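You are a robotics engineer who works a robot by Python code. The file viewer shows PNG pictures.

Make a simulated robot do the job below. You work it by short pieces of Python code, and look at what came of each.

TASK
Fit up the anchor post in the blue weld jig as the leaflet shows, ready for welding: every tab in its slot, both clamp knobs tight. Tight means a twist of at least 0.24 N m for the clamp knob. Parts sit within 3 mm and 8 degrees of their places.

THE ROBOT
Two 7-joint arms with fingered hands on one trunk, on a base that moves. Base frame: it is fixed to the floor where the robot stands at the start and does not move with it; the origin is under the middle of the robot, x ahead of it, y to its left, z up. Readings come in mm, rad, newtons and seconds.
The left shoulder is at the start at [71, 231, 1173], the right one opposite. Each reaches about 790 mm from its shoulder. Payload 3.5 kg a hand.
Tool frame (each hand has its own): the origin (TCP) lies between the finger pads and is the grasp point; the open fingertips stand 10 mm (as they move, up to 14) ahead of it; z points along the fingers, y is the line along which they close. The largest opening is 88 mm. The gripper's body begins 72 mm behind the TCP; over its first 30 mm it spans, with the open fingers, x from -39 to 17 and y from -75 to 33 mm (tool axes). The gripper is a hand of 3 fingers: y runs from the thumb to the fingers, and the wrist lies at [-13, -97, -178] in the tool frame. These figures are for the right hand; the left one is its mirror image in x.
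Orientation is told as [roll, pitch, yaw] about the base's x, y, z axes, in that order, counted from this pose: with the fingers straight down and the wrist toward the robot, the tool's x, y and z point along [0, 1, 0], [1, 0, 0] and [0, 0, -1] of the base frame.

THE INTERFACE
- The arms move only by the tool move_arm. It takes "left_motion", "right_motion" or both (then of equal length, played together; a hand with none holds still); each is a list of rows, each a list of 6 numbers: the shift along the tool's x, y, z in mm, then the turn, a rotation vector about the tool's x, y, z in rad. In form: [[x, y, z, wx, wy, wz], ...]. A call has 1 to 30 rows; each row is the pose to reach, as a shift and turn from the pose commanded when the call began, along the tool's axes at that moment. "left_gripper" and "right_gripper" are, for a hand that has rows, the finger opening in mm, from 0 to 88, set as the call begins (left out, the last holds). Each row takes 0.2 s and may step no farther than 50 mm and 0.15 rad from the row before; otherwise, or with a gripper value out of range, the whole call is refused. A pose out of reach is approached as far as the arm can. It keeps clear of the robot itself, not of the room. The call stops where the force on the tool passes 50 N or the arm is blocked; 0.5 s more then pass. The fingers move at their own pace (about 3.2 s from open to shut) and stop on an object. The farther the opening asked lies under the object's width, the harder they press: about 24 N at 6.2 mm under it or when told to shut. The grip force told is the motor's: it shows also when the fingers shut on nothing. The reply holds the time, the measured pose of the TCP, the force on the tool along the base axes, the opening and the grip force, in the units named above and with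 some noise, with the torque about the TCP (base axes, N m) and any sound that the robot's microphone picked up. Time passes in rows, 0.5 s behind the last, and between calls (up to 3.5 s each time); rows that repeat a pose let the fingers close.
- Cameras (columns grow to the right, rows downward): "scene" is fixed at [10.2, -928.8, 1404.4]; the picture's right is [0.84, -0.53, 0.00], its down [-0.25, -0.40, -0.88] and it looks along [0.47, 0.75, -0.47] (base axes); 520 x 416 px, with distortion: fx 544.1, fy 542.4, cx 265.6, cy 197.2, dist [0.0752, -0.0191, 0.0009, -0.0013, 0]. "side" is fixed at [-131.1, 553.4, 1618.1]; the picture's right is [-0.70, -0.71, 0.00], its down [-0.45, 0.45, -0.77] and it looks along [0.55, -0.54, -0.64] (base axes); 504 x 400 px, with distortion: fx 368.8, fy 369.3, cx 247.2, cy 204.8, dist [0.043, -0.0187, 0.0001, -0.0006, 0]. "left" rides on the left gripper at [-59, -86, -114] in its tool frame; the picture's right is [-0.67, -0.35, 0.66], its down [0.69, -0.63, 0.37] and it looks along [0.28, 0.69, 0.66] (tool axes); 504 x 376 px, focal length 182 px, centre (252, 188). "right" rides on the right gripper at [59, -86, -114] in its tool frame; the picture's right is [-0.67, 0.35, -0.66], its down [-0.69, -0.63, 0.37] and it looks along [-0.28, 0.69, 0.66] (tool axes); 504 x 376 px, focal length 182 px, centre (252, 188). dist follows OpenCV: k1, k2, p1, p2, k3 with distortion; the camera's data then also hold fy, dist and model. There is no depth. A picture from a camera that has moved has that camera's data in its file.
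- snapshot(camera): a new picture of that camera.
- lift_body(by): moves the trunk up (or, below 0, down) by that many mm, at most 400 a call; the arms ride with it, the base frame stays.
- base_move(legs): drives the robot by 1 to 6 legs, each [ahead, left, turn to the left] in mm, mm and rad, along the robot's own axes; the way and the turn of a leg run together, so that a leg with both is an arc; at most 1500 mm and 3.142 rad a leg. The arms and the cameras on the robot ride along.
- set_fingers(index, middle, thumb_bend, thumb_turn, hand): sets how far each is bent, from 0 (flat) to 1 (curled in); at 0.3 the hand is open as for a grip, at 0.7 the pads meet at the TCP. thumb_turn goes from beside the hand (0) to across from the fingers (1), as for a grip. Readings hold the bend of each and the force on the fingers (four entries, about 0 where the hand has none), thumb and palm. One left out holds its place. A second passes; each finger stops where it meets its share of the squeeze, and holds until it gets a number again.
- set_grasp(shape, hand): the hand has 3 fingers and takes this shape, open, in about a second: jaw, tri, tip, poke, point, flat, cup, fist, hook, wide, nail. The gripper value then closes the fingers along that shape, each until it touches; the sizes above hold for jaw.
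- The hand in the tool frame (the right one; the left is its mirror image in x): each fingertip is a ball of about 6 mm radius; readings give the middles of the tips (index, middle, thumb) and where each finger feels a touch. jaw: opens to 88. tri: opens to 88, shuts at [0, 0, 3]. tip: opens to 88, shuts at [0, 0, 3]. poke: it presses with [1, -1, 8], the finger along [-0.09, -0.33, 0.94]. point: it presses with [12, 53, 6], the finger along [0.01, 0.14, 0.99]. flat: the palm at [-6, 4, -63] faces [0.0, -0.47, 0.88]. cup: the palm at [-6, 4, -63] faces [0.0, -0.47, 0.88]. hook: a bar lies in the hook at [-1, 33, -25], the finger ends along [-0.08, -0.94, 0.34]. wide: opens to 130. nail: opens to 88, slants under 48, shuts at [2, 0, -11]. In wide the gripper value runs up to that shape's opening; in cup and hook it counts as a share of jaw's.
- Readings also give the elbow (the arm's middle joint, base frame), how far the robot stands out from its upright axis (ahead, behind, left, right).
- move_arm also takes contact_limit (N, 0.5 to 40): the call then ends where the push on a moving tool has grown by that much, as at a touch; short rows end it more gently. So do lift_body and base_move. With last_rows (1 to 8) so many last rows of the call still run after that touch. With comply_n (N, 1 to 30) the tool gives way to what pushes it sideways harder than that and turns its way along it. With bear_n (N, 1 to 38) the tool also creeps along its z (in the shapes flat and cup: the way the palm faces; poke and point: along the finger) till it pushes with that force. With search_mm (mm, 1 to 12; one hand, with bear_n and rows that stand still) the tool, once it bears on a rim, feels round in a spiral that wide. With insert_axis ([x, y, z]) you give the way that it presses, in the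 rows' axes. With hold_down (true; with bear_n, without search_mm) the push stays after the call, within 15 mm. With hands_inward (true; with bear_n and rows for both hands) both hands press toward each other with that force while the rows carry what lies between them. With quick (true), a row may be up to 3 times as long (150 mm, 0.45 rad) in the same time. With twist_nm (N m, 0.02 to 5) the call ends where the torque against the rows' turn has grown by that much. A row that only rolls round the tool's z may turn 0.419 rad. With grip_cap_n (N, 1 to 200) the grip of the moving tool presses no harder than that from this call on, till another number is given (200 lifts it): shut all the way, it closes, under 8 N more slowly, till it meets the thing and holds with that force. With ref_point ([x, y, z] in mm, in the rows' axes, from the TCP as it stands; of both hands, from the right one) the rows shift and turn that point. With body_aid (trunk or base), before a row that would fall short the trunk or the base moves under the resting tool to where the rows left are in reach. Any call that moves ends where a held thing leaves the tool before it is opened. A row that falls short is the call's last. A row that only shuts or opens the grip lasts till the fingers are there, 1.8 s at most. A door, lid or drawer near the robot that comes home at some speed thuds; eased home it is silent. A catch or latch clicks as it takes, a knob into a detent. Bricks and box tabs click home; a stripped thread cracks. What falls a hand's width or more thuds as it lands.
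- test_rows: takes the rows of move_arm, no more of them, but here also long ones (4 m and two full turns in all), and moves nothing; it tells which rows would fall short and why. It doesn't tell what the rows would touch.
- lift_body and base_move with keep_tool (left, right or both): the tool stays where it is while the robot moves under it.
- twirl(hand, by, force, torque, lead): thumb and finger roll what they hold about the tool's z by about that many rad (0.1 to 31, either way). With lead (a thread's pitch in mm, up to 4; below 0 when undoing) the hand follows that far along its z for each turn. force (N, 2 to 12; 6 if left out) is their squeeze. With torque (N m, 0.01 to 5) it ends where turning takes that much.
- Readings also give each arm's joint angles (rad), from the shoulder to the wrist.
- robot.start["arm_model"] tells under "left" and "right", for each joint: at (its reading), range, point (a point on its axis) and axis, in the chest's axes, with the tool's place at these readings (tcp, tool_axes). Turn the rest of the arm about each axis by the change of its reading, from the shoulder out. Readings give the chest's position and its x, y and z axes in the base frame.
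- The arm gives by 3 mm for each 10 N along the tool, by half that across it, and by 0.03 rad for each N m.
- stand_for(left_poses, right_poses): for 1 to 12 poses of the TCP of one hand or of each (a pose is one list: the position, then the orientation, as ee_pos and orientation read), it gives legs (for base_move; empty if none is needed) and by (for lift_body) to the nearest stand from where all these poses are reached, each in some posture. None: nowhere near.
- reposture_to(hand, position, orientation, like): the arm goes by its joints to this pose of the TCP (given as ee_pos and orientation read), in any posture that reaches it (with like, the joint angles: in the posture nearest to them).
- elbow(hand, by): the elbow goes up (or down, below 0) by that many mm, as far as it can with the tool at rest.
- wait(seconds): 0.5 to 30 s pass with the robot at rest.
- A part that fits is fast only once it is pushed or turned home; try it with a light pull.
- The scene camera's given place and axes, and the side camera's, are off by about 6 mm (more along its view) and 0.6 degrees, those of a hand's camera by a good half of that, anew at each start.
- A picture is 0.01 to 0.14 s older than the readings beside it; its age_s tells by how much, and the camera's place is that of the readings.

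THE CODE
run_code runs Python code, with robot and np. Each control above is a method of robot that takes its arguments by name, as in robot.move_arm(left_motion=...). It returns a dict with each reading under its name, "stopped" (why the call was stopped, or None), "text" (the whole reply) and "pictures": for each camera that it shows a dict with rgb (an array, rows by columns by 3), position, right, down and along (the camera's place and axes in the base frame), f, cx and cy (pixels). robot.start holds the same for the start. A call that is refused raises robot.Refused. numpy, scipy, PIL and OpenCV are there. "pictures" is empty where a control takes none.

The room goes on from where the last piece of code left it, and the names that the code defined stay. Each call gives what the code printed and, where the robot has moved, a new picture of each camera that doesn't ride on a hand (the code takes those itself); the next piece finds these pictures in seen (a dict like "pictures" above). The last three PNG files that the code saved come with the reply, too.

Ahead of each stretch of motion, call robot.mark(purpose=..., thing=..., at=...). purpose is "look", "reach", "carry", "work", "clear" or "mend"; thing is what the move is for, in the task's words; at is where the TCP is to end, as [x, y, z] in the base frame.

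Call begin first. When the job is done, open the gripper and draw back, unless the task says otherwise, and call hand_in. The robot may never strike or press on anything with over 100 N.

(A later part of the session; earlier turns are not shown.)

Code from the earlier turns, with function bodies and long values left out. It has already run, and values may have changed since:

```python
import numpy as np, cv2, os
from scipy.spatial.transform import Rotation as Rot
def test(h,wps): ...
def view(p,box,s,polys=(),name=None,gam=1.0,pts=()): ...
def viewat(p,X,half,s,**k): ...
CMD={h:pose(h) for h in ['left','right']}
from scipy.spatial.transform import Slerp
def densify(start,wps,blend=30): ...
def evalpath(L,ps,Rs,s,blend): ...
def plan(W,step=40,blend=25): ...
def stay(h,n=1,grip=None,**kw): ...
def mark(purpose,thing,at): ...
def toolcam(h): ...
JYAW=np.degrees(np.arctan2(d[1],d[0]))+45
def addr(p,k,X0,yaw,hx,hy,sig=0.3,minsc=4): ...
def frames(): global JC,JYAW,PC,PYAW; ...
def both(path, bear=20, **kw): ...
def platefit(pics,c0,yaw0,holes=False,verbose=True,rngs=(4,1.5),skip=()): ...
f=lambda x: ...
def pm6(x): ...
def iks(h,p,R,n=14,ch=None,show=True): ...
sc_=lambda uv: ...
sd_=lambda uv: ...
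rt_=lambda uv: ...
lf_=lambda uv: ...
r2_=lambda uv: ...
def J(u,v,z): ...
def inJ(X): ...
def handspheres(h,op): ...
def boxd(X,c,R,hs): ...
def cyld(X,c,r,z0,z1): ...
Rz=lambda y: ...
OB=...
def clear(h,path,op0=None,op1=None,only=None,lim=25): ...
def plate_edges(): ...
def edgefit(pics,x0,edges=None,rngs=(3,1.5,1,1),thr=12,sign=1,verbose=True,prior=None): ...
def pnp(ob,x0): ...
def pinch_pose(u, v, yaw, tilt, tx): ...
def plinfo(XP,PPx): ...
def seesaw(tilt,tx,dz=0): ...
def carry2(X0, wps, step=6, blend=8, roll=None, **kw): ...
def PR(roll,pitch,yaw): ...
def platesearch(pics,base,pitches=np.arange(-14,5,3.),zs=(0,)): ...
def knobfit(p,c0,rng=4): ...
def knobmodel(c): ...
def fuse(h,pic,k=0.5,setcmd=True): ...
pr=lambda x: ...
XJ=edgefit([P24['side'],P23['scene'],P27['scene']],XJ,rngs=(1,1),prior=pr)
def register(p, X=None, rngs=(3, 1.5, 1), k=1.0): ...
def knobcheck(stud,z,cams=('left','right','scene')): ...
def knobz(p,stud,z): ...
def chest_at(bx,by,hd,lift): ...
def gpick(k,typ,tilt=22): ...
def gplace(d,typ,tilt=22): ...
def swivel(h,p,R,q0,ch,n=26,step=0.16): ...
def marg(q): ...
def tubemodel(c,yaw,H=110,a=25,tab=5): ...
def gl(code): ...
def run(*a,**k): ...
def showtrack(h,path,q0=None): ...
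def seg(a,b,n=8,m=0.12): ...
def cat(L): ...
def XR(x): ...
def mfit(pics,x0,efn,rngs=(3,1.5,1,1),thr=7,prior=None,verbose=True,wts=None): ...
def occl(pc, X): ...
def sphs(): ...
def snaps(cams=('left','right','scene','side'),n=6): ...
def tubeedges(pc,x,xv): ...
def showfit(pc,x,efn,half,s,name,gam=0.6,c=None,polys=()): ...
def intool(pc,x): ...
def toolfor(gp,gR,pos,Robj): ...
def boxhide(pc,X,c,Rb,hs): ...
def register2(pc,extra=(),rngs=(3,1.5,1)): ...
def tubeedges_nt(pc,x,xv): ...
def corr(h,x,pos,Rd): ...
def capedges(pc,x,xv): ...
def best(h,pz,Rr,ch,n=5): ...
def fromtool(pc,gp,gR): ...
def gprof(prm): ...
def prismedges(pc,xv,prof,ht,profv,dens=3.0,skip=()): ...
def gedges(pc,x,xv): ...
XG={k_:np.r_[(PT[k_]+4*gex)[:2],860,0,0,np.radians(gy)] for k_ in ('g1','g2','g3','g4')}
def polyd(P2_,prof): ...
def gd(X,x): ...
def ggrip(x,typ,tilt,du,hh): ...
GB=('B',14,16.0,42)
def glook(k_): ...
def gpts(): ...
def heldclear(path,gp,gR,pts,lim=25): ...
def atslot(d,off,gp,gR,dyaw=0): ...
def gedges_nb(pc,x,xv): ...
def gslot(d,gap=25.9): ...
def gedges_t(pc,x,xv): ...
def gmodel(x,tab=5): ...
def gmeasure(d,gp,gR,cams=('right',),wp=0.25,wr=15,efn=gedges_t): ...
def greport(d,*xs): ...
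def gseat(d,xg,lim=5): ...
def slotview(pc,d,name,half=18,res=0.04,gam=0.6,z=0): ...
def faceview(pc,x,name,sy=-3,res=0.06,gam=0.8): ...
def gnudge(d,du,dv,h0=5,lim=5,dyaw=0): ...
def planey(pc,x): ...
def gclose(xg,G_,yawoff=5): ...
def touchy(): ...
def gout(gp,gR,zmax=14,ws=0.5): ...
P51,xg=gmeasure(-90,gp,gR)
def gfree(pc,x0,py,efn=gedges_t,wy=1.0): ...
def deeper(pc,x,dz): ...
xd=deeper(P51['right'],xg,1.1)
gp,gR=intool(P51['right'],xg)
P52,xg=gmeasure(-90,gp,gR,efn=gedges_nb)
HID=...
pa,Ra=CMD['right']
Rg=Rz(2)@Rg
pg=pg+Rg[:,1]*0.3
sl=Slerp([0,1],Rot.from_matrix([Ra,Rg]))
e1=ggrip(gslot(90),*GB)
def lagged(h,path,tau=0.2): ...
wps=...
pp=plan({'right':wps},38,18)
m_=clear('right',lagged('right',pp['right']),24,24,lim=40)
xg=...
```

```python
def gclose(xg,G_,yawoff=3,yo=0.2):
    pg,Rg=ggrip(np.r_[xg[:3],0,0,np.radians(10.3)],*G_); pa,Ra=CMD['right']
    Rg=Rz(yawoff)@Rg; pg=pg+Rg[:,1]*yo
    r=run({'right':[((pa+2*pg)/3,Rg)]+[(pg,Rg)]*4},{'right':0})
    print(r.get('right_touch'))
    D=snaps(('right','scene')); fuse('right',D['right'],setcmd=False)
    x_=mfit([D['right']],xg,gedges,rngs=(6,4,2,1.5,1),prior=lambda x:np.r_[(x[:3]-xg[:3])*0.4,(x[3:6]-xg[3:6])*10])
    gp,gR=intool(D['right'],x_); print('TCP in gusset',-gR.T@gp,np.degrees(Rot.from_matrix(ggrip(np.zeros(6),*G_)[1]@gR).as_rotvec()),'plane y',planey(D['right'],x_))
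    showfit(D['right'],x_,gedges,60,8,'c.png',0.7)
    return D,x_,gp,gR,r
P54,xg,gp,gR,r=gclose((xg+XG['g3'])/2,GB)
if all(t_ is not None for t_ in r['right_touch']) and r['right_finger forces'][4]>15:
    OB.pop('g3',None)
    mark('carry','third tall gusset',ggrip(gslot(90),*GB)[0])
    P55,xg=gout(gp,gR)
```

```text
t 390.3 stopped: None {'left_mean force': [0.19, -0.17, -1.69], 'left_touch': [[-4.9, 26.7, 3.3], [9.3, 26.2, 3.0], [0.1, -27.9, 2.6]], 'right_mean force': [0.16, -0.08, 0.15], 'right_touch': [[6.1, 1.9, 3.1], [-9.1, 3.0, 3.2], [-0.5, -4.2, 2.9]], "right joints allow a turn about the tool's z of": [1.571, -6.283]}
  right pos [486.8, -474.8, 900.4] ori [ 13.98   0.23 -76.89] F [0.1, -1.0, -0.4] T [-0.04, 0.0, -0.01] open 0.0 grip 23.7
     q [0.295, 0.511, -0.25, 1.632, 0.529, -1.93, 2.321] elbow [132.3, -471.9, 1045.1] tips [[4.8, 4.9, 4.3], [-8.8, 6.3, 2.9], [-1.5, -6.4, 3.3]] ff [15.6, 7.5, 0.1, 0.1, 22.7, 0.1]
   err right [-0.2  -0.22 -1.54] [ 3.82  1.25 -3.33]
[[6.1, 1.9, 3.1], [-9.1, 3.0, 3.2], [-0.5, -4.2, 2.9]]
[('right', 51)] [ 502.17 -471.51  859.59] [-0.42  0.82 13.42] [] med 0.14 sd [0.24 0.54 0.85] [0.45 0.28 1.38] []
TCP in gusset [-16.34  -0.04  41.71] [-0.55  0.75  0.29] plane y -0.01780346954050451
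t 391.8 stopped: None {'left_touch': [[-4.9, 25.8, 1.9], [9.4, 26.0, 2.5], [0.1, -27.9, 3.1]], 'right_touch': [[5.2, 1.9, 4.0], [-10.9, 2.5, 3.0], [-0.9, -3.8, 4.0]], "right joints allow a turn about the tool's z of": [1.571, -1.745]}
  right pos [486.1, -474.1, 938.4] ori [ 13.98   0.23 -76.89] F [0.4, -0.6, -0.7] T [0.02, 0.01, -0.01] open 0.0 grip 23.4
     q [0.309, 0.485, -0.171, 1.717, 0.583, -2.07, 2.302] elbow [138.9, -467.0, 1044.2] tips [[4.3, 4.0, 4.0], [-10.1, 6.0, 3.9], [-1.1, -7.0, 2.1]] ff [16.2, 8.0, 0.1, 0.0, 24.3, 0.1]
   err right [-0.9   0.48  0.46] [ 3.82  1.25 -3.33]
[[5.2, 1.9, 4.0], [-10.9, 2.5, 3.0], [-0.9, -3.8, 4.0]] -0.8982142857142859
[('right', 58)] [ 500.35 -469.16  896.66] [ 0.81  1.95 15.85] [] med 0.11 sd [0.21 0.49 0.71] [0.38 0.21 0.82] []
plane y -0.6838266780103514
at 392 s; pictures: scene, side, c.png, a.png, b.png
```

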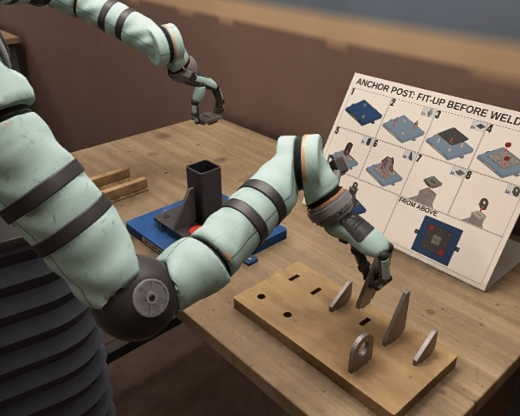

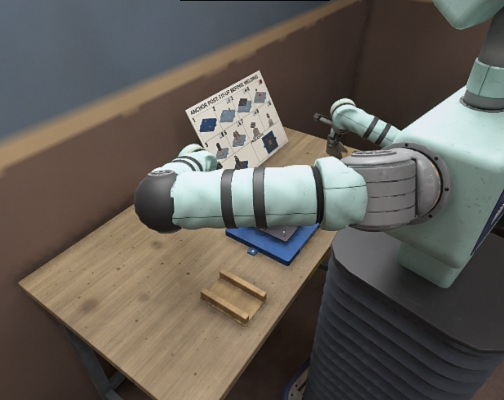

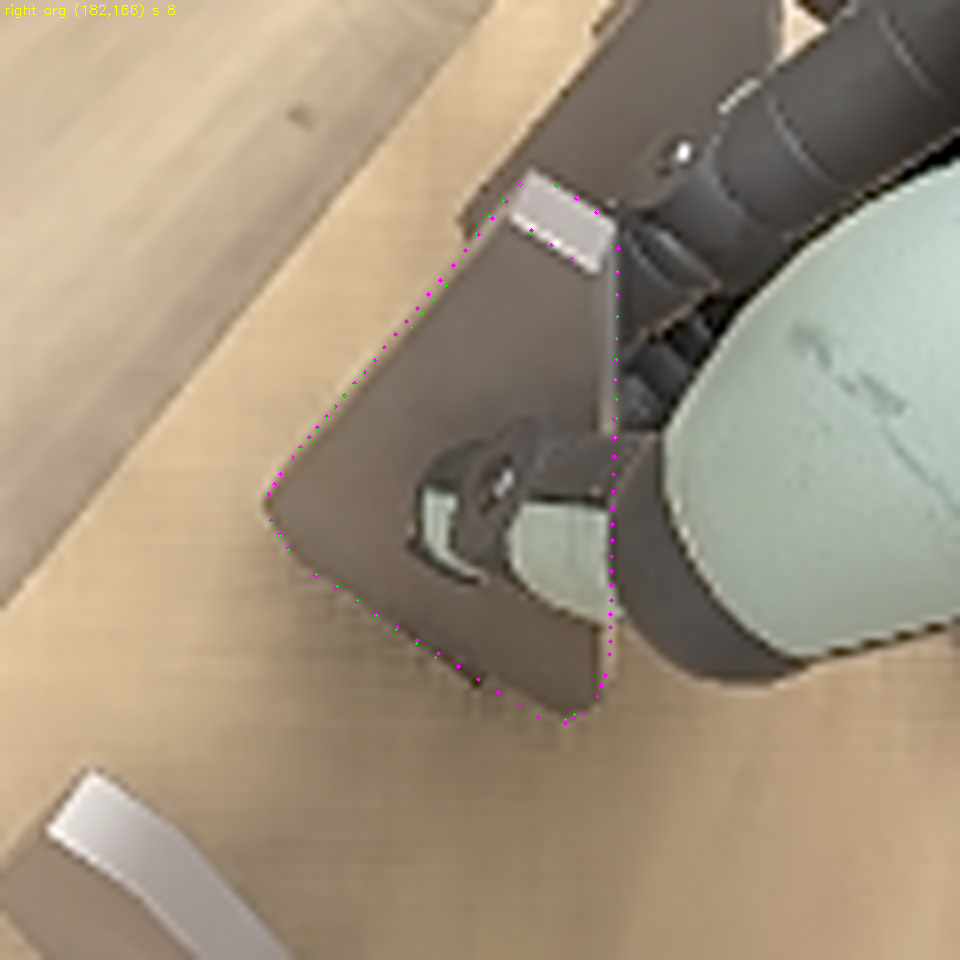

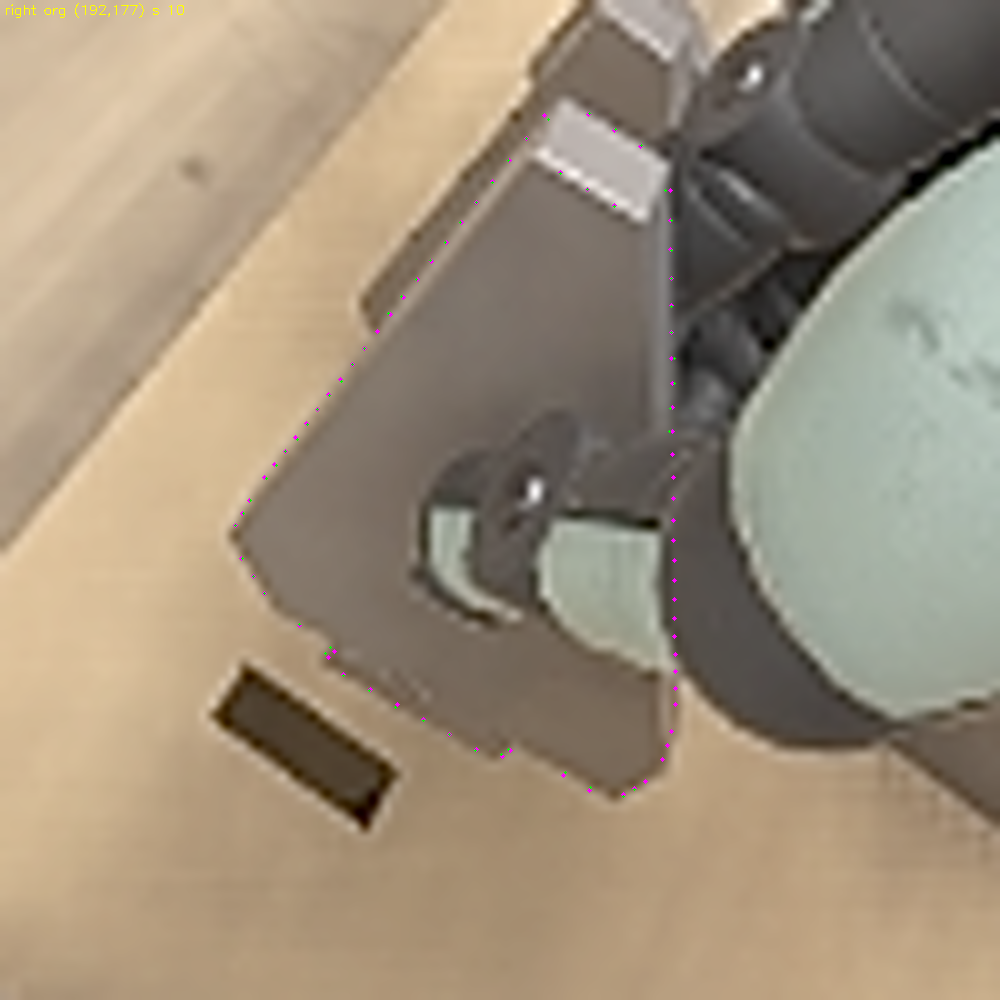

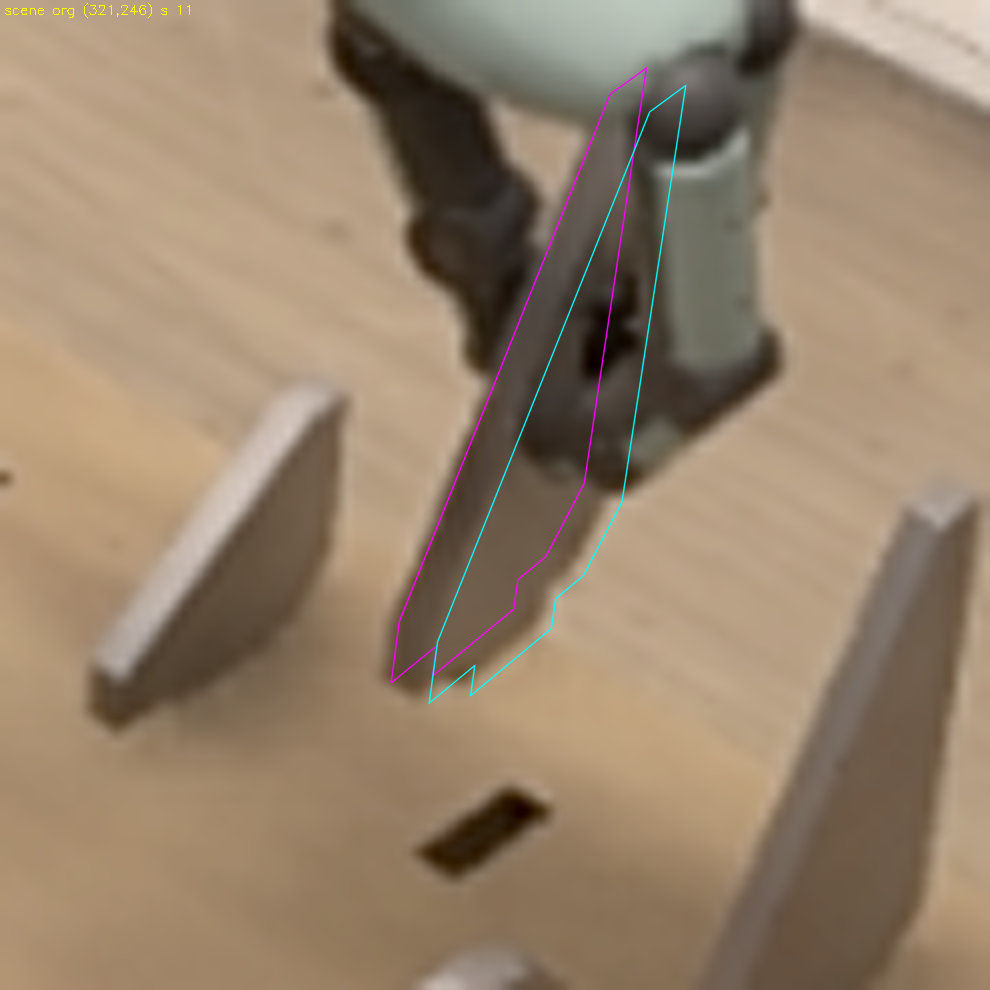

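```python
gp,gR=intool(P55['right'],xg)
pa,Ra=CMD['right']
e0=atslot(90,(-50,0,48),gp,gR); e1=atslot(90,(-14,0,30),gp,gR); e2=atslot(90,(-3.5,0,11),gp,gR)
sl=Slerp([0,1],Rot.from_matrix([Ra,e1[1]]))
wps=[(pa+[-3,14,36],sl(0.03).as_matrix()),e0,e1,e2]
pp=plan({'right':wps},36,18)
clear('right',pp['right'],0,0,lim=30); heldclear(pp['right'],gp,gR,gpts(),30); heldclear(lagged('right',pp['right']),gp,gR,gpts(),30)
r=run(pp)
P56,xg=gmeasure(90,gp,gR,wr=3)
print(planey(P56['right'],xg),touchy())
```

```text
right {'tube': (9.1, 17, [5.0, 4.0, 3.0])}
held {'jig': (23.0, 17), 'plate': (4.5, 17), 'tube': (4.4, 17), 'sh1': (26.7, 3)}
held {'jig': (23.3, 82), 'plate': (4.8, 82), 'tube': (4.7, 82), 'sh1': (24.2, 15), 'eye': (26.9, 0)}
t 396.0 stopped: None {'left_touch': [[-5.2, 26.5, 3.5], [9.3, 27.4, 3.1], [-0.9, -27.7, 2.0]], 'right_touch': [[4.4, 1.9, 4.3], [-10.8, 2.5, 2.2], [-1.5, -4.0, 3.3]], "right joints allow a turn about the tool's z of": [0.873, -0.873]}
  right pos [413.6, -138.5, 929.3] ori [15.81 -0.52  7.68] F [0.9, 0.6, -0.8] T [0.01, 0.04, -0.01] open 0.0 grip 23.6
     q [0.41, 0.463, -0.784, 1.958, 0.677, -1.461, 1.417] elbow [161.3, -445.2, 1045.1] tips [[4.3, 4.0, 4.0], [-10.1, 6.0, 3.9], [-1.1, -7.0, 2.1]] ff [16.2, 8.1, 0.0, 0.0, 24.4, 0.1]
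   err right [-0.65  0.86 -0.28] [-2.68 -0.33  0.72]
register right 16 128 [ 0.28  0.01 -1.08] [ 0.01  0.01 -0.04]
[('right', 56)] [ 410.4  -122.9   887.41] [  0.46  -0.49 100.52] [] med 0.10 sd [0.73 0.18 0.88] [0.47 0.22 1.22] []
tab - slot [-2.89  0.14  9.2 ] turn [ 0.46 -0.49  0.18]
tab - slot [-3.24 -0.16  9.47] turn [ 0.02  0.15 -0.04]
-0.7322802558727158 -0.8928571428571428
at 396 s; pictures: scene, side, a.png, b.png
```

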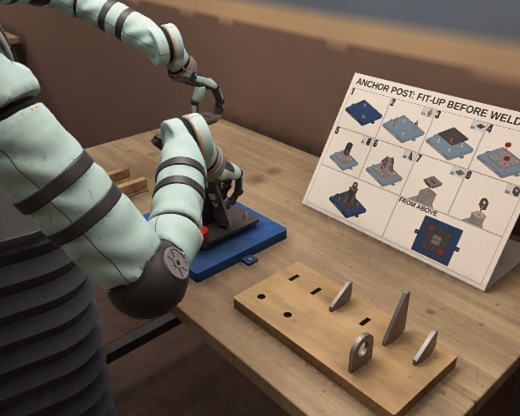

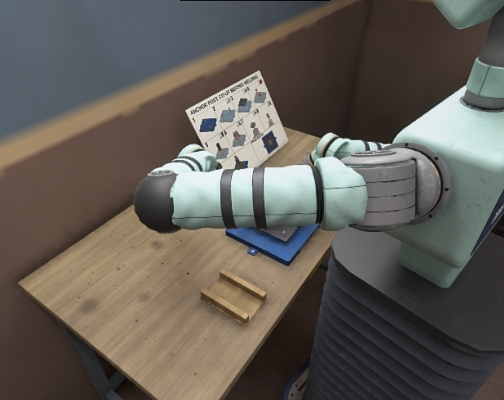

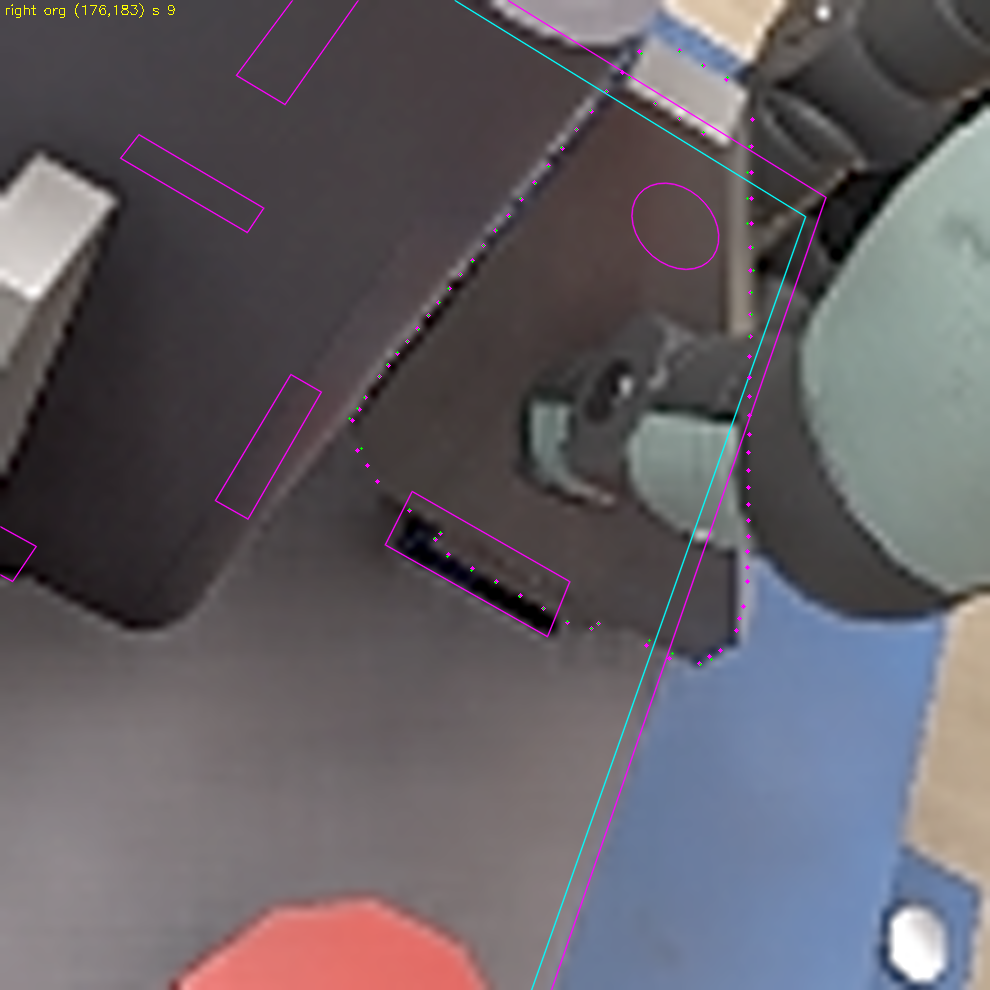

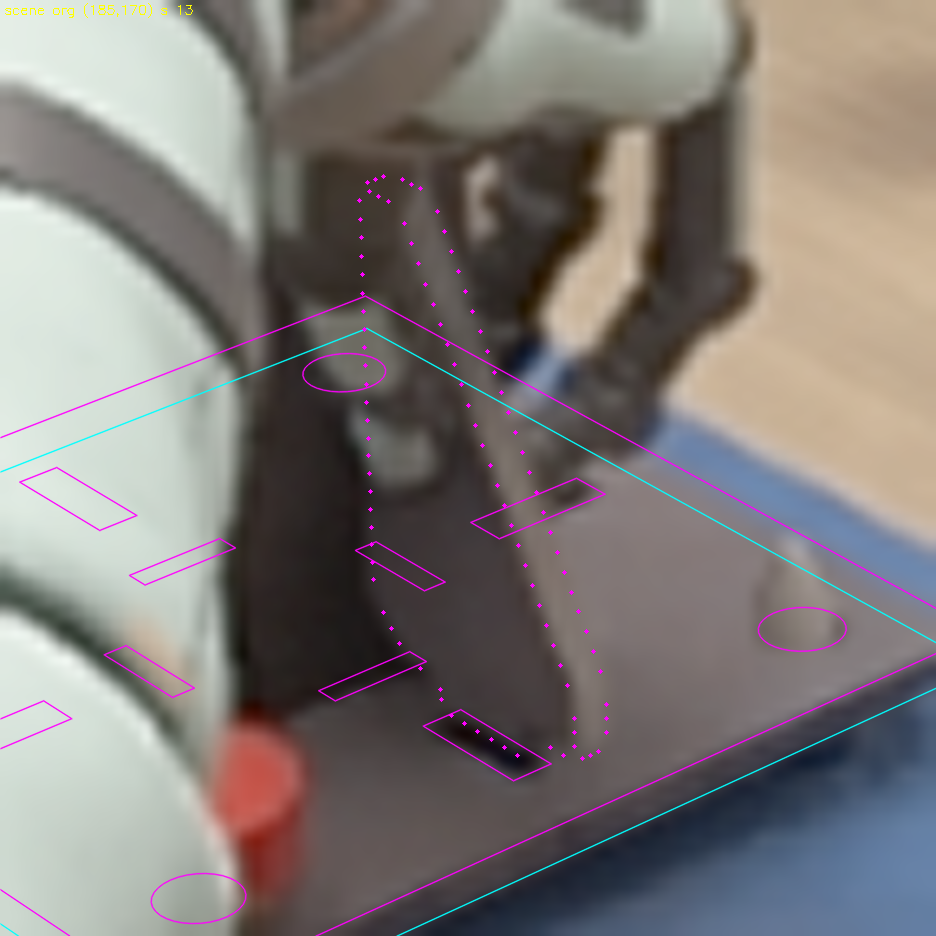

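```python
slotview(P56['right'],90,'a.png',gam=1.0)
slotview(P56['right'],90,'b.png',gam=1.0,z=4.3)
x_=mfit([P56['right'],P56['scene']],xg,gedges_t,rngs=(1.5,1,1),thr=5,wts=[1,0.7]); greport(90,x_)
view(P56['right'],(100,100,350,376),3.6,polys=pm6(XJ)+gmodel(gslot(0),0)+gmodel(gslot(-90),0)+tubemodel(np.r_[XJ[:2],988],JYAW,tab=0),name='c.png',gam=0.7)
```

```text
[('right', 55), ('scene', 61)] [ 409.7  -122.94  887.86] [  0.63  -0.55 101.6 ] [] med 0.07 sd [0.5  0.16 0.44] [0.28 0.22 0.79] []
tab - slot [-2.8   0.36  9.63] turn [ 0.63 -0.54  1.26]
at 396 s; pictures: a.png, b.png, c.png
```

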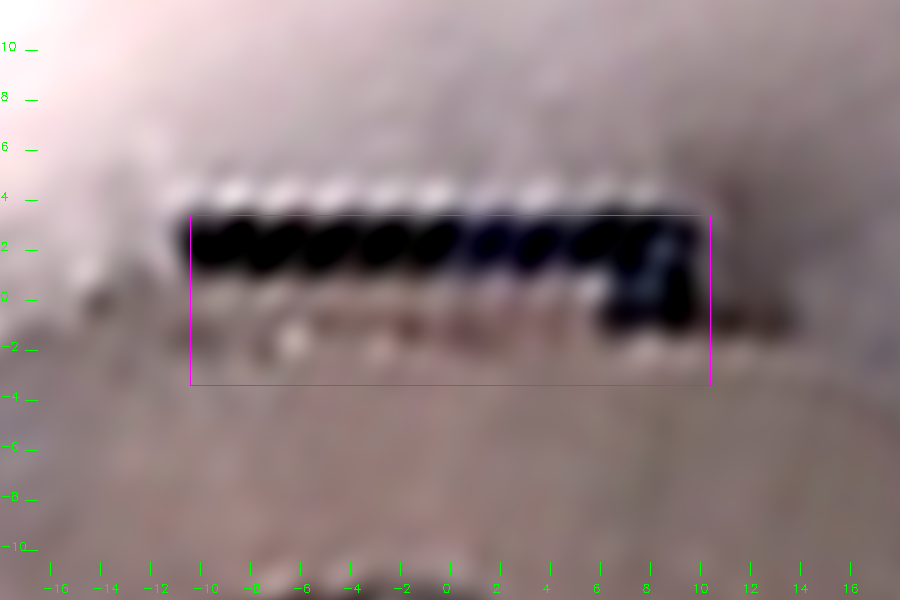

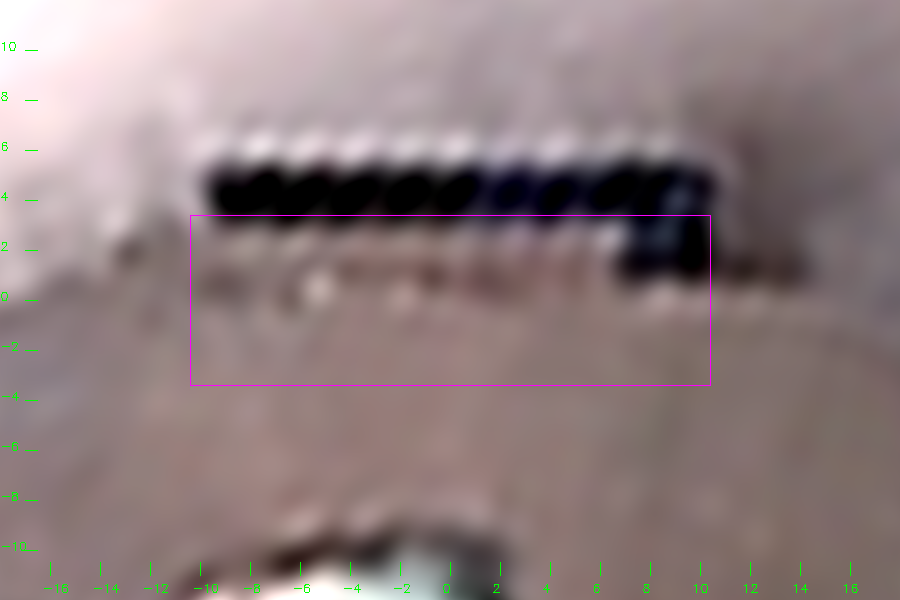

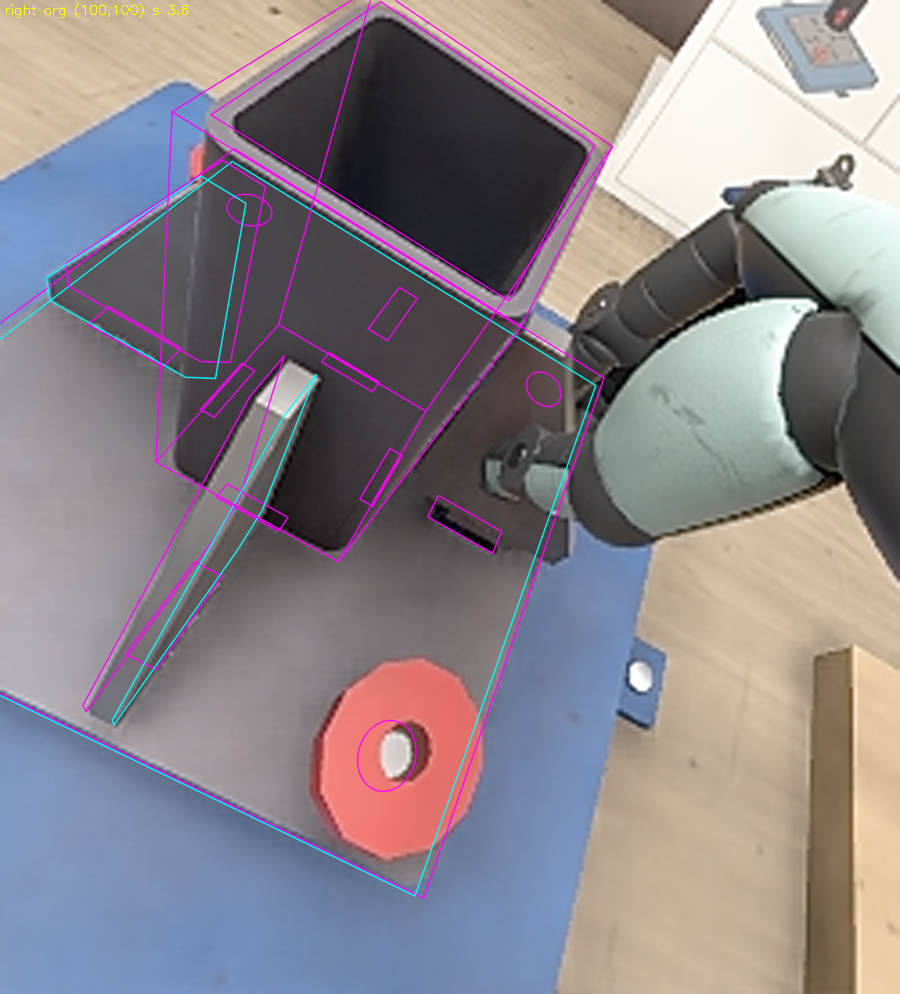

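```python
xd=(xg+x_)/2; gp,gR=intool(P56['right'],xd); xd[:3]+=XR(gslot(90))@[0.5,-0.15,0]
r=gseat(90,xd)
P57,xg=gmeasure(90,gp,gR,efn=gedges_nb,wr=3)
slotview(P57['right'],90,'c.png',gam=1.0)
```

```text
expected end [ 412.91 -135.86  919.82]
t 398.3 stopped: None {'left_touch': [[-5.4, 25.8, 2.7], [9.2, 26.1, 2.8], [0.7, -28.6, 2.8]], 'right_touch': [[4.8, 1.8, 3.7], [-10.7, 3.2, 2.5], [-1.5, -4.5, 2.1]], "right joints allow a turn about the tool's z of": [0.873, -0.873]}
  right pos [412.6, -135.5, 918.7] ori [15.53 -0.92  7.16] F [1.6, 0.1, 2.1] T [-0.01, -0.01, 0.0] open 0.0 grip 23.8
     q [0.396, 0.45, -0.801, 1.932, 0.627, -1.429, 1.417] elbow [158.6, -442.3, 1042.8] tips [[4.3, 4.0, 4.0], [-10.1, 6.0, 3.9], [-1.1, -7.0, 2.1]] ff [16.9, 8.6, 0.0, 0.0, 24.7, 0.0]
   err right [-0.96  1.22  1.6 ] [0.41 3.1  4.2 ]
register right 11 128 [-0.11 -0.68 -0.28] [ 0.  0. -0.]
[('right', 23)] [ 410.57 -123.02  875.35] [  0.37   1.13 101.86] [] med 0.11 sd [1.26 0.67 2.54] [1.09 0.72 1.06] []
tab - slot [-3.03 -0.6  -2.15] turn [0.35 1.14 1.52]
tab - slot [-0.98  0.9  -0.92] turn [ 0.13 -0.16  0.31]
at 398 s; pictures: scene, side, a.png, b.png, c.png
```

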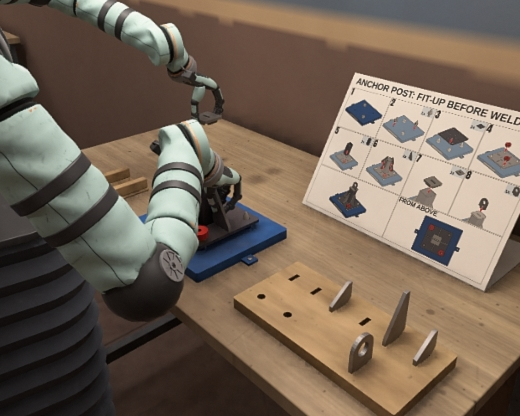

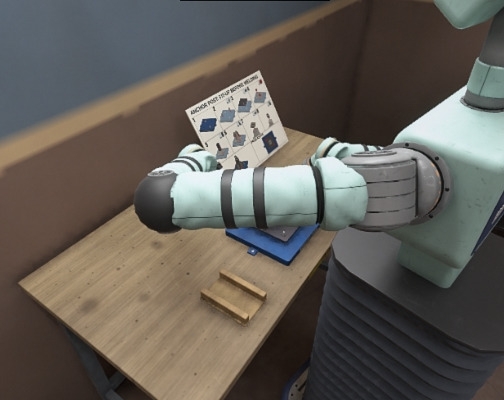

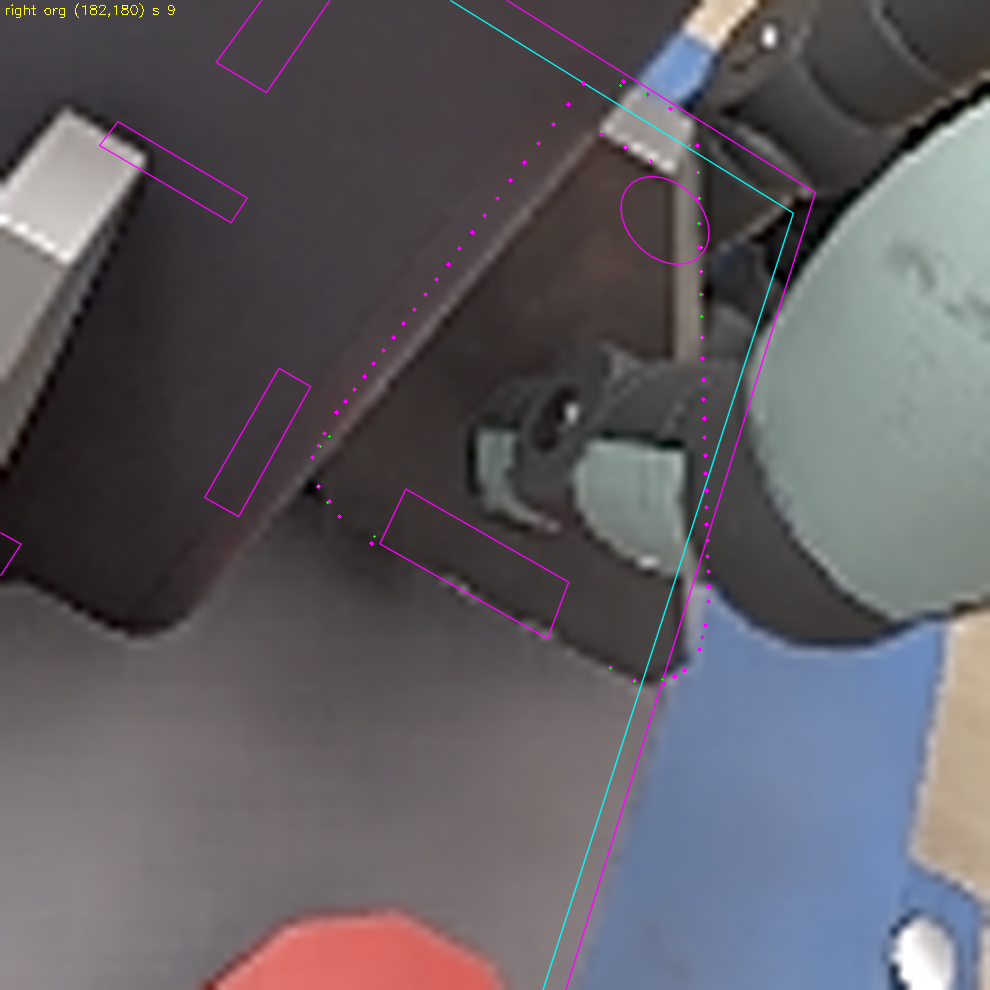

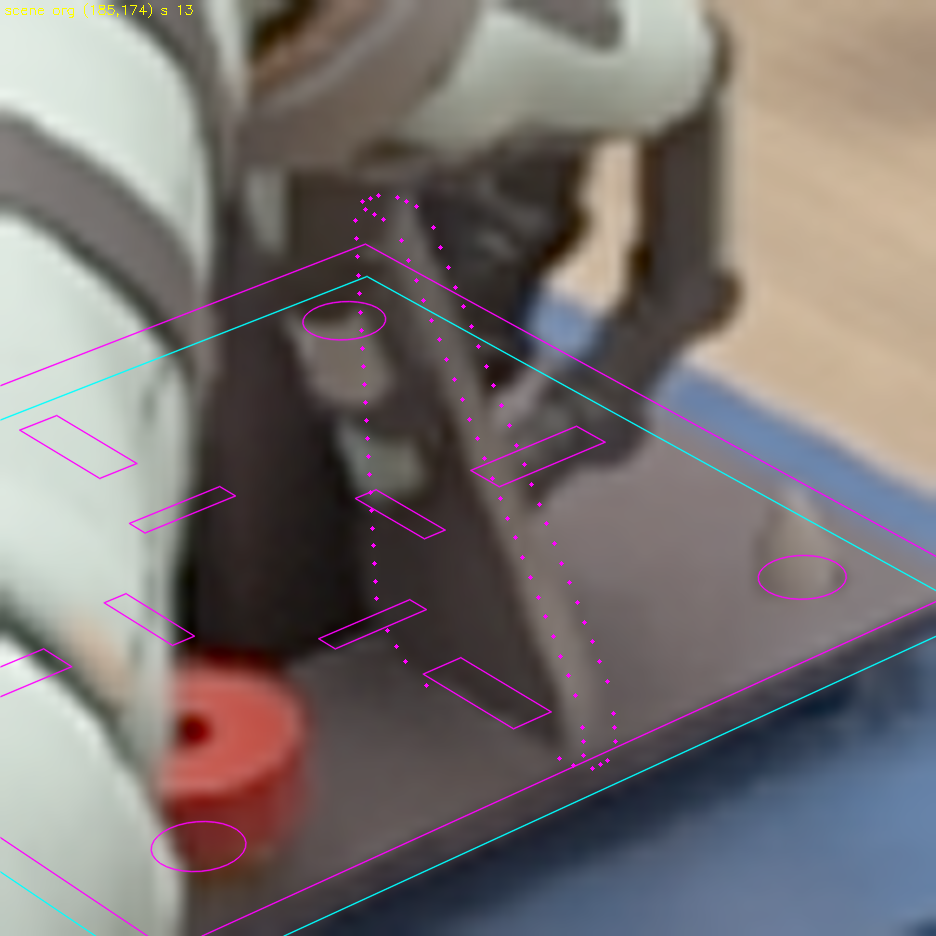

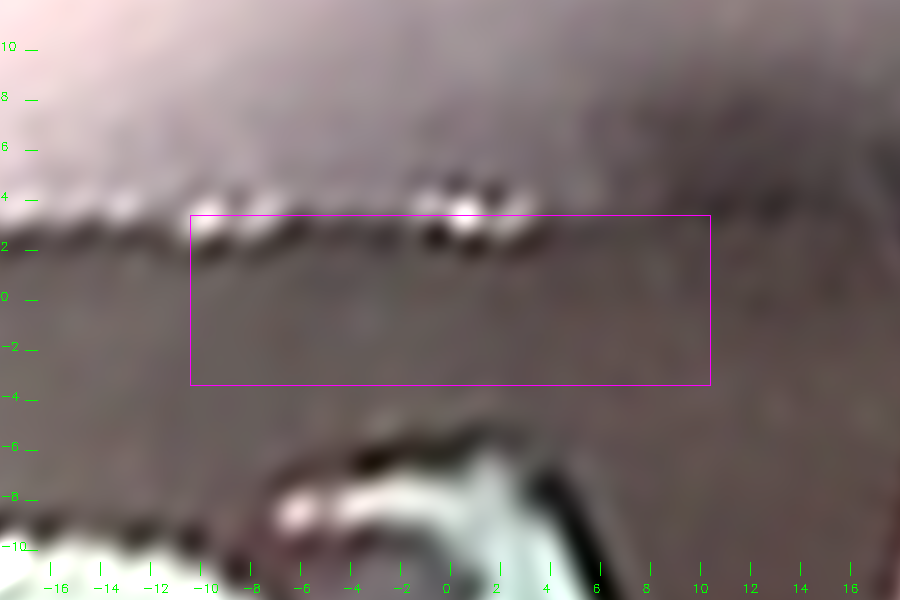

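```python
OB['gr']=lambda X:gd(X,gslot(90))
x_=gslot(90); HID+=[(x_[:3]+XR(x_)@[-23,0,12],XR(x_),(24,4,13)),(x_[:3]+XR(x_)@[-17,0,45],XR(x_),(18,4,30))]
pa,Ra=CMD['right']
pg,Rg=ggrip(XG['g4'],*GB); pg=pg+Rg[:,1]*0.3
sl=Slerp([0,1],Rot.from_matrix([Ra,Rg]))
out_=-XR(gslot(90))[:,0]
wps=[(pa-30*Ra[:,2]+8*out_,Ra),(pa-55*Ra[:,2]+40*out_,sl(0.05).as_matrix()),(pg-85*Rg[:,2]+[-4,16,0],Rg),(pg-60*Rg[:,2],Rg),(pg-5*Rg[:,2],Rg)]
pp=plan({'right':wps},38,18)
m_=clear('right',lagged('right',pp['right']),24,24,lim=30); clear('right',pp['right'],24,24,lim=30)
e2=ggrip(gslot(180),*GB); o2=-XR(gslot(180))[:,0]
W2=[(pg,Rg),(pg+[0,0,36],Rg),(pg+[-3,14,72],Rz(4)@Rg),(np.array([490,-320,985.]),Rz(90)@Rg),(e2[0]+30*o2+[0,-30,45],Rz(-5)@e2[1]),(e2[0]+12*o2+[0,0,30],e2[1]),e2]
print(test('right',wps+W2)['text'])
D_=densify(wps[-1],W2); path_=evalpath(*D_,np.linspace(0,D_[0][-1],30),20)
showtrack('right',path_,[0.3,0.55,-0.25,1.55,0.53,-1.9,2.3]); clear('right',path_,0,0,lim=60)
viewat(P57['scene'],gslot(90)[:3]+[0,-10,30],36,13,polys=gmodel(gslot(90),0),name='a.png',gam=0.6)
```

```text
right {'st1': (25.8, 0, [-0.0, -17.0, -1.0]), 'plate': (28.3, 0, [-9.0, 16.0, 3.0]), 'g4': (5.2, 70, [5.0, 16.0, 3.0]), 'tube': (7.7, 0, [5.0, 16.0, 3.0]), 'sh2': (16.7, 86, [-11.0, 27.0, -9.0]), 'gr': (5.1, 1, [0.0, -16.0, 2.0])}
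right {'g4': (5.2, 17, [0.0, -16.0, 2.0]), 'tube': (13.1, 0, [5.0, 16.0, 3.0]), 'sh2': (16.5, 18, [-11.0, 27.0, -9.0]), 'gr': (5.4, 0, [0.0, -16.0, 2.0])}
every row is in reach
right fingertips at the last pose, as now bent (base frame): [[440.0, -84.0, 917.0], [455.0, -79.0, 914.0], [449.0, -94.0, 917.0]]
[ 495. -524.  907.] [ 0.33  0.59 -0.21  1.52  0.56 -1.83  2.27] [ 141. -491. 1063.]
[ 496. -522.  932.] [ 0.34  0.59 -0.17  1.59  0.61 -1.93  2.27] [ 143. -491. 1065.]
[ 494. -512.  964.] [ 0.34  0.59 -0.13  1.69  0.68 -2.03  2.24] [ 144. -492. 1066.]
[ 493. -498.  974.] [ 0.33  0.61 -0.14  1.75  0.72 -2.02  2.17] [ 141. -498. 1068.]
[ 492. -483.  975.] [ 0.31  0.65 -0.17  1.79  0.74 -1.95  2.09] [ 135. -506. 1071.]
[ 492. -467.  976.] [ 0.3   0.68 -0.2   1.83  0.76 -1.87  2.  ] [ 131. -513. 1075.]
[ 492. -452.  977.] [ 0.29  0.71 -0.23  1.85  0.79 -1.8   1.9 ] [ 128. -520. 1079.]
[ 492. -437.  978.] [ 0.29  0.73 -0.25  1.87  0.81 -1.72  1.81] [ 127. -525. 1083.]
[ 492. -422.  979.] [ 0.29  0.76 -0.27  1.89  0.84 -1.65  1.7 ] [ 127. -530. 1088.]
[ 491. -407.  980.] [ 0.3   0.78 -0.3   1.89  0.87 -1.58  1.59] [ 128. -534. 1092.]
[ 491. -392.  981.] [ 0.31  0.8  -0.32  1.89  0.92 -1.51  1.48] [ 130. -537. 1096.]
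[ 491. -377.  982.] [ 0.33  0.81 -0.34  1.89  0.96 -1.45  1.36] [ 134. -539. 1100.]
[ 491. -361.  983.] [ 0.35  0.82 -0.36  1.88  1.02 -1.39  1.24] [ 139. -540. 1104.]
[ 490. -346.  983.] [ 0.38  0.82 -0.39  1.86  1.08 -1.35  1.11] [ 146. -540. 1108.]
[ 490. -331.  984.] [ 0.41  0.83 -0.41  1.84  1.15 -1.31  0.99] [ 153. -538. 1111.]
[ 490. -316.  984.] [ 0.44  0.82 -0.44  1.81  1.23 -1.29  0.86] [ 162. -535. 1113.]
[ 489. -299.  983.] [ 0.47  0.8  -0.47  1.78  1.3  -1.27  0.73] [ 171. -530. 1114.]
[ 487. -282.  981.] [ 0.51  0.78 -0.49  1.74  1.38 -1.27  0.6 ] [ 181. -523. 1115.]
[ 486. -265.  980.] [ 0.55  0.76 -0.52  1.7   1.46 -1.28  0.47] [ 192. -514. 1116.]
[ 485. -248.  978.] [ 0.59  0.72 -0.55  1.65  1.53 -1.3   0.35] [ 203. -504. 1116.]
[ 484. -231.  976.] [ 0.63  0.69 -0.57  1.59  1.61 -1.33  0.24] [ 215. -492. 1117.]
[ 483. -215.  975.] [ 0.67  0.64 -0.59  1.53  1.68 -1.38  0.13] [ 228. -478. 1118.]
[ 482. -198.  973.] [ 0.72  0.6  -0.62  1.46  1.75 -1.42  0.03] [ 240. -463. 1120.]
[ 481. -181.  972.] [ 0.77  0.55 -0.64  1.39  1.81 -1.48 -0.07] [ 252. -446. 1123.]
[ 480. -164.  970.] [ 0.81  0.49 -0.66  1.3   1.87 -1.54 -0.16] [ 264. -427. 1126.]
[ 479. -147.  968.] [ 0.87  0.43 -0.68  1.21  1.93 -1.6  -0.26] [ 275. -406. 1131.]
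[ 477. -130.  967.] [ 0.92  0.36 -0.7   1.11  1.98 -1.67 -0.35] [ 286. -382. 1138.]
[ 475. -113.  964.] [ 0.97  0.29 -0.71  0.99  2.01 -1.73 -0.44] [ 294. -357. 1145.]
[461. -91. 950.] [ 0.98  0.23 -0.73  0.94  2.   -1.74 -0.5 ] [ 293. -337. 1142.]
[447. -87. 920.] [ 0.93  0.2  -0.75  0.93  1.95 -1.7  -0.56] [ 283. -333. 1127.]
right {'table': (55.9, 0, [-10.0, 4.0, 3.0]), 'jig': (49.1, 29, [-10.0, 4.0, 3.0]), 'pinB': (43.7, 29, [1.0, -14.0, -10.0]), 'st2': (29.8, 29, [-11.0, 17.0, -8.0]), 'plate': (30.6, 29, [-10.0, 4.0, 3.0]), 'g4': (-7.7, 0, [0.0, -3.0, 2.0]), 'tube': (5.2, 29, [5.0, 4.0, 3.0]), 'sh2': (22.1, 0, [-12.0, 28.0, -20.0]), 'eye': (30.5, 0, [-1.0, -21.0, -26.0]), 'gn': (56.1, 29, [5.0, 4.0, 3.0]), 'gl': (29.0, 29, [9.0, 26.0, -30.0]), 'gr': (33.5, 29, [1.0, -14.0, -10.0])}
at 398 s; pictures: scene, side, a.png
```

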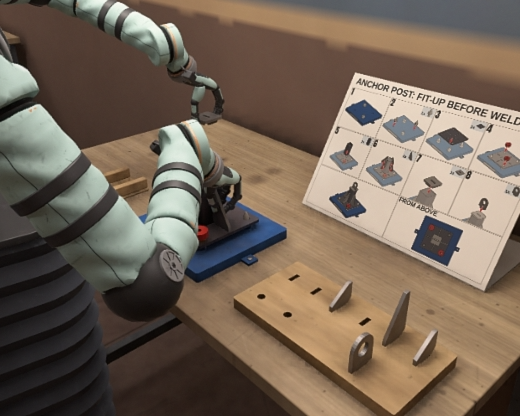

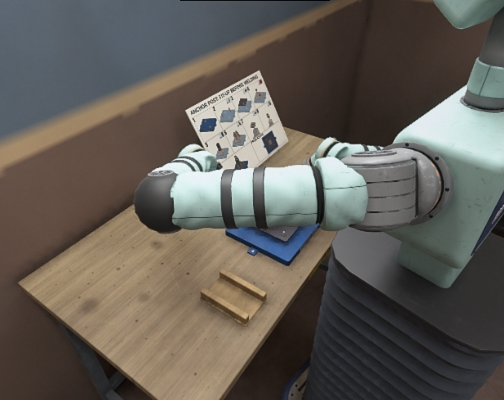

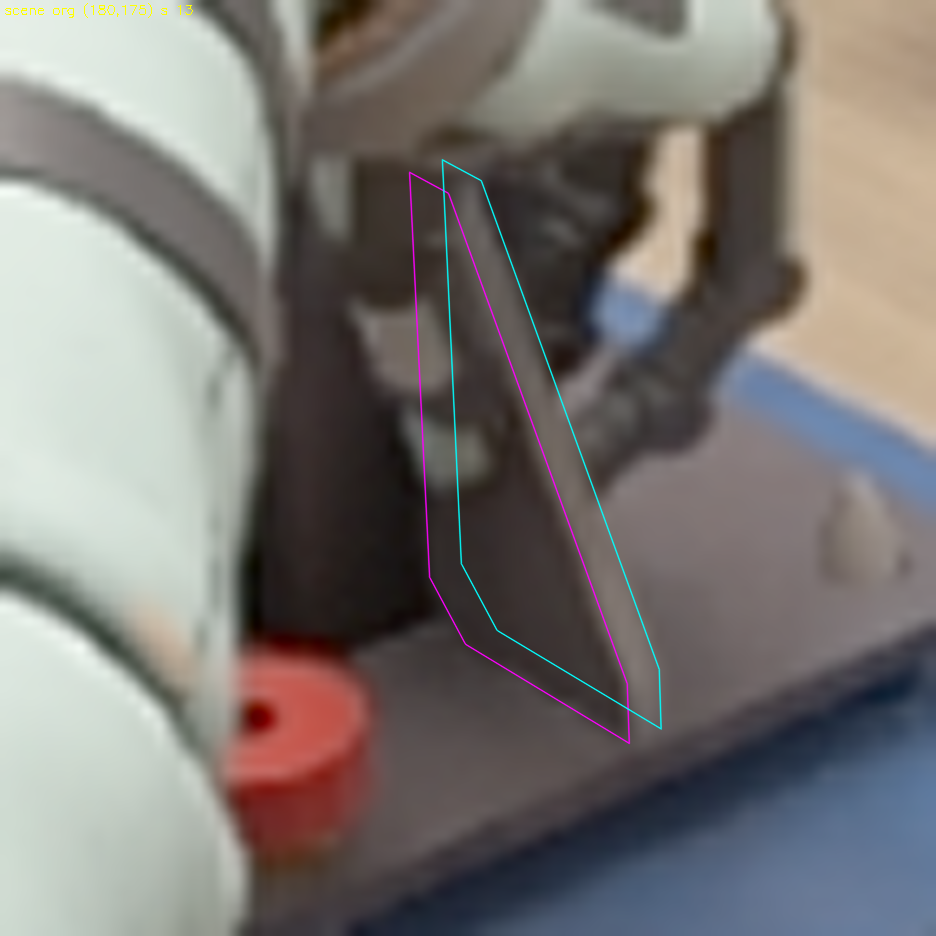

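```python
mark('clear','third tall gusset',wps[0][0])
r=stay('right',1,grip=24)
mark('reach','fourth tall gusset',pg)
r=run(pp)
P58,xg=glook('g4')
```

```text
t 400.1 stopped: None {'left_mean force': [-0.02, 0.1, -1.45], 'left_touch': [[-5.3, 26.4, 2.3], [8.8, 26.3, 3.1], [-0.1, -28.5, 1.8]], 'right_mean force': [0.05, 0.19, 0.34], "right joints allow a turn about the tool's z of": [0.873, -0.873]}
  right pos [413.0, -135.5, 918.5] ori [15.41 -0.92  7.16] F [-0.2, 0.5, -0.8] T [-0.02, 0.0, 0.01] open 23.0 grip 0.0
     q [0.396, 0.449, -0.799, 1.93, 0.628, -1.431, 1.417] elbow [158.6, -442.3, 1042.8] tips [[4.7, 17.5, 2.9], [-8.4, 18.1, 2.5], [-0.1, -18.7, 2.8]] ff [0.0, 0.0, 0.0, 0.1, 0.1, 0.1]
   err right [-0.56  1.22  1.4 ] [-1.58  2.86  4.17]
t 404.2 stopped: None {'left_touch': [[-5.0, 25.7, 3.0], [8.4, 26.4, 2.7], [0.1, -27.1, 1.8]], "right joints allow a turn about the tool's z of": [1.396, -6.283]}
  right pos [494.4, -523.5, 905.8] ori [ 13.92   0.06 -79.81] F [0.3, -0.2, 0.9] T [0.03, -0.01, 0.0] open 23.1 grip 0.0
     q [0.314, 0.571, -0.187, 1.546, 0.546, -1.859, 2.264] elbow [136.6, -490.7, 1055.6] tips [[4.7, 17.5, 2.9], [-8.4, 18.1, 2.5], [-0.1, -18.7, 2.8]] ff [0.0, 0.0, 0.0, 0.0, 0.1, 0.1]
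   err right [-0.32  0.19 -0.75] [ 0.74  1.5  -2.84]
[('right', 51)] [ 511.49 -521.83  860.32] [-0.18  0.21 10.36] [] med 0.17 sd [0.21 0.59 0.88] [0.34 0.27 0.47] []
seen - known [-0.38 -1.49  0.62] [-0.18  0.21  0.01]
at 404 s; pictures: scene, side, a.png, b.png
```

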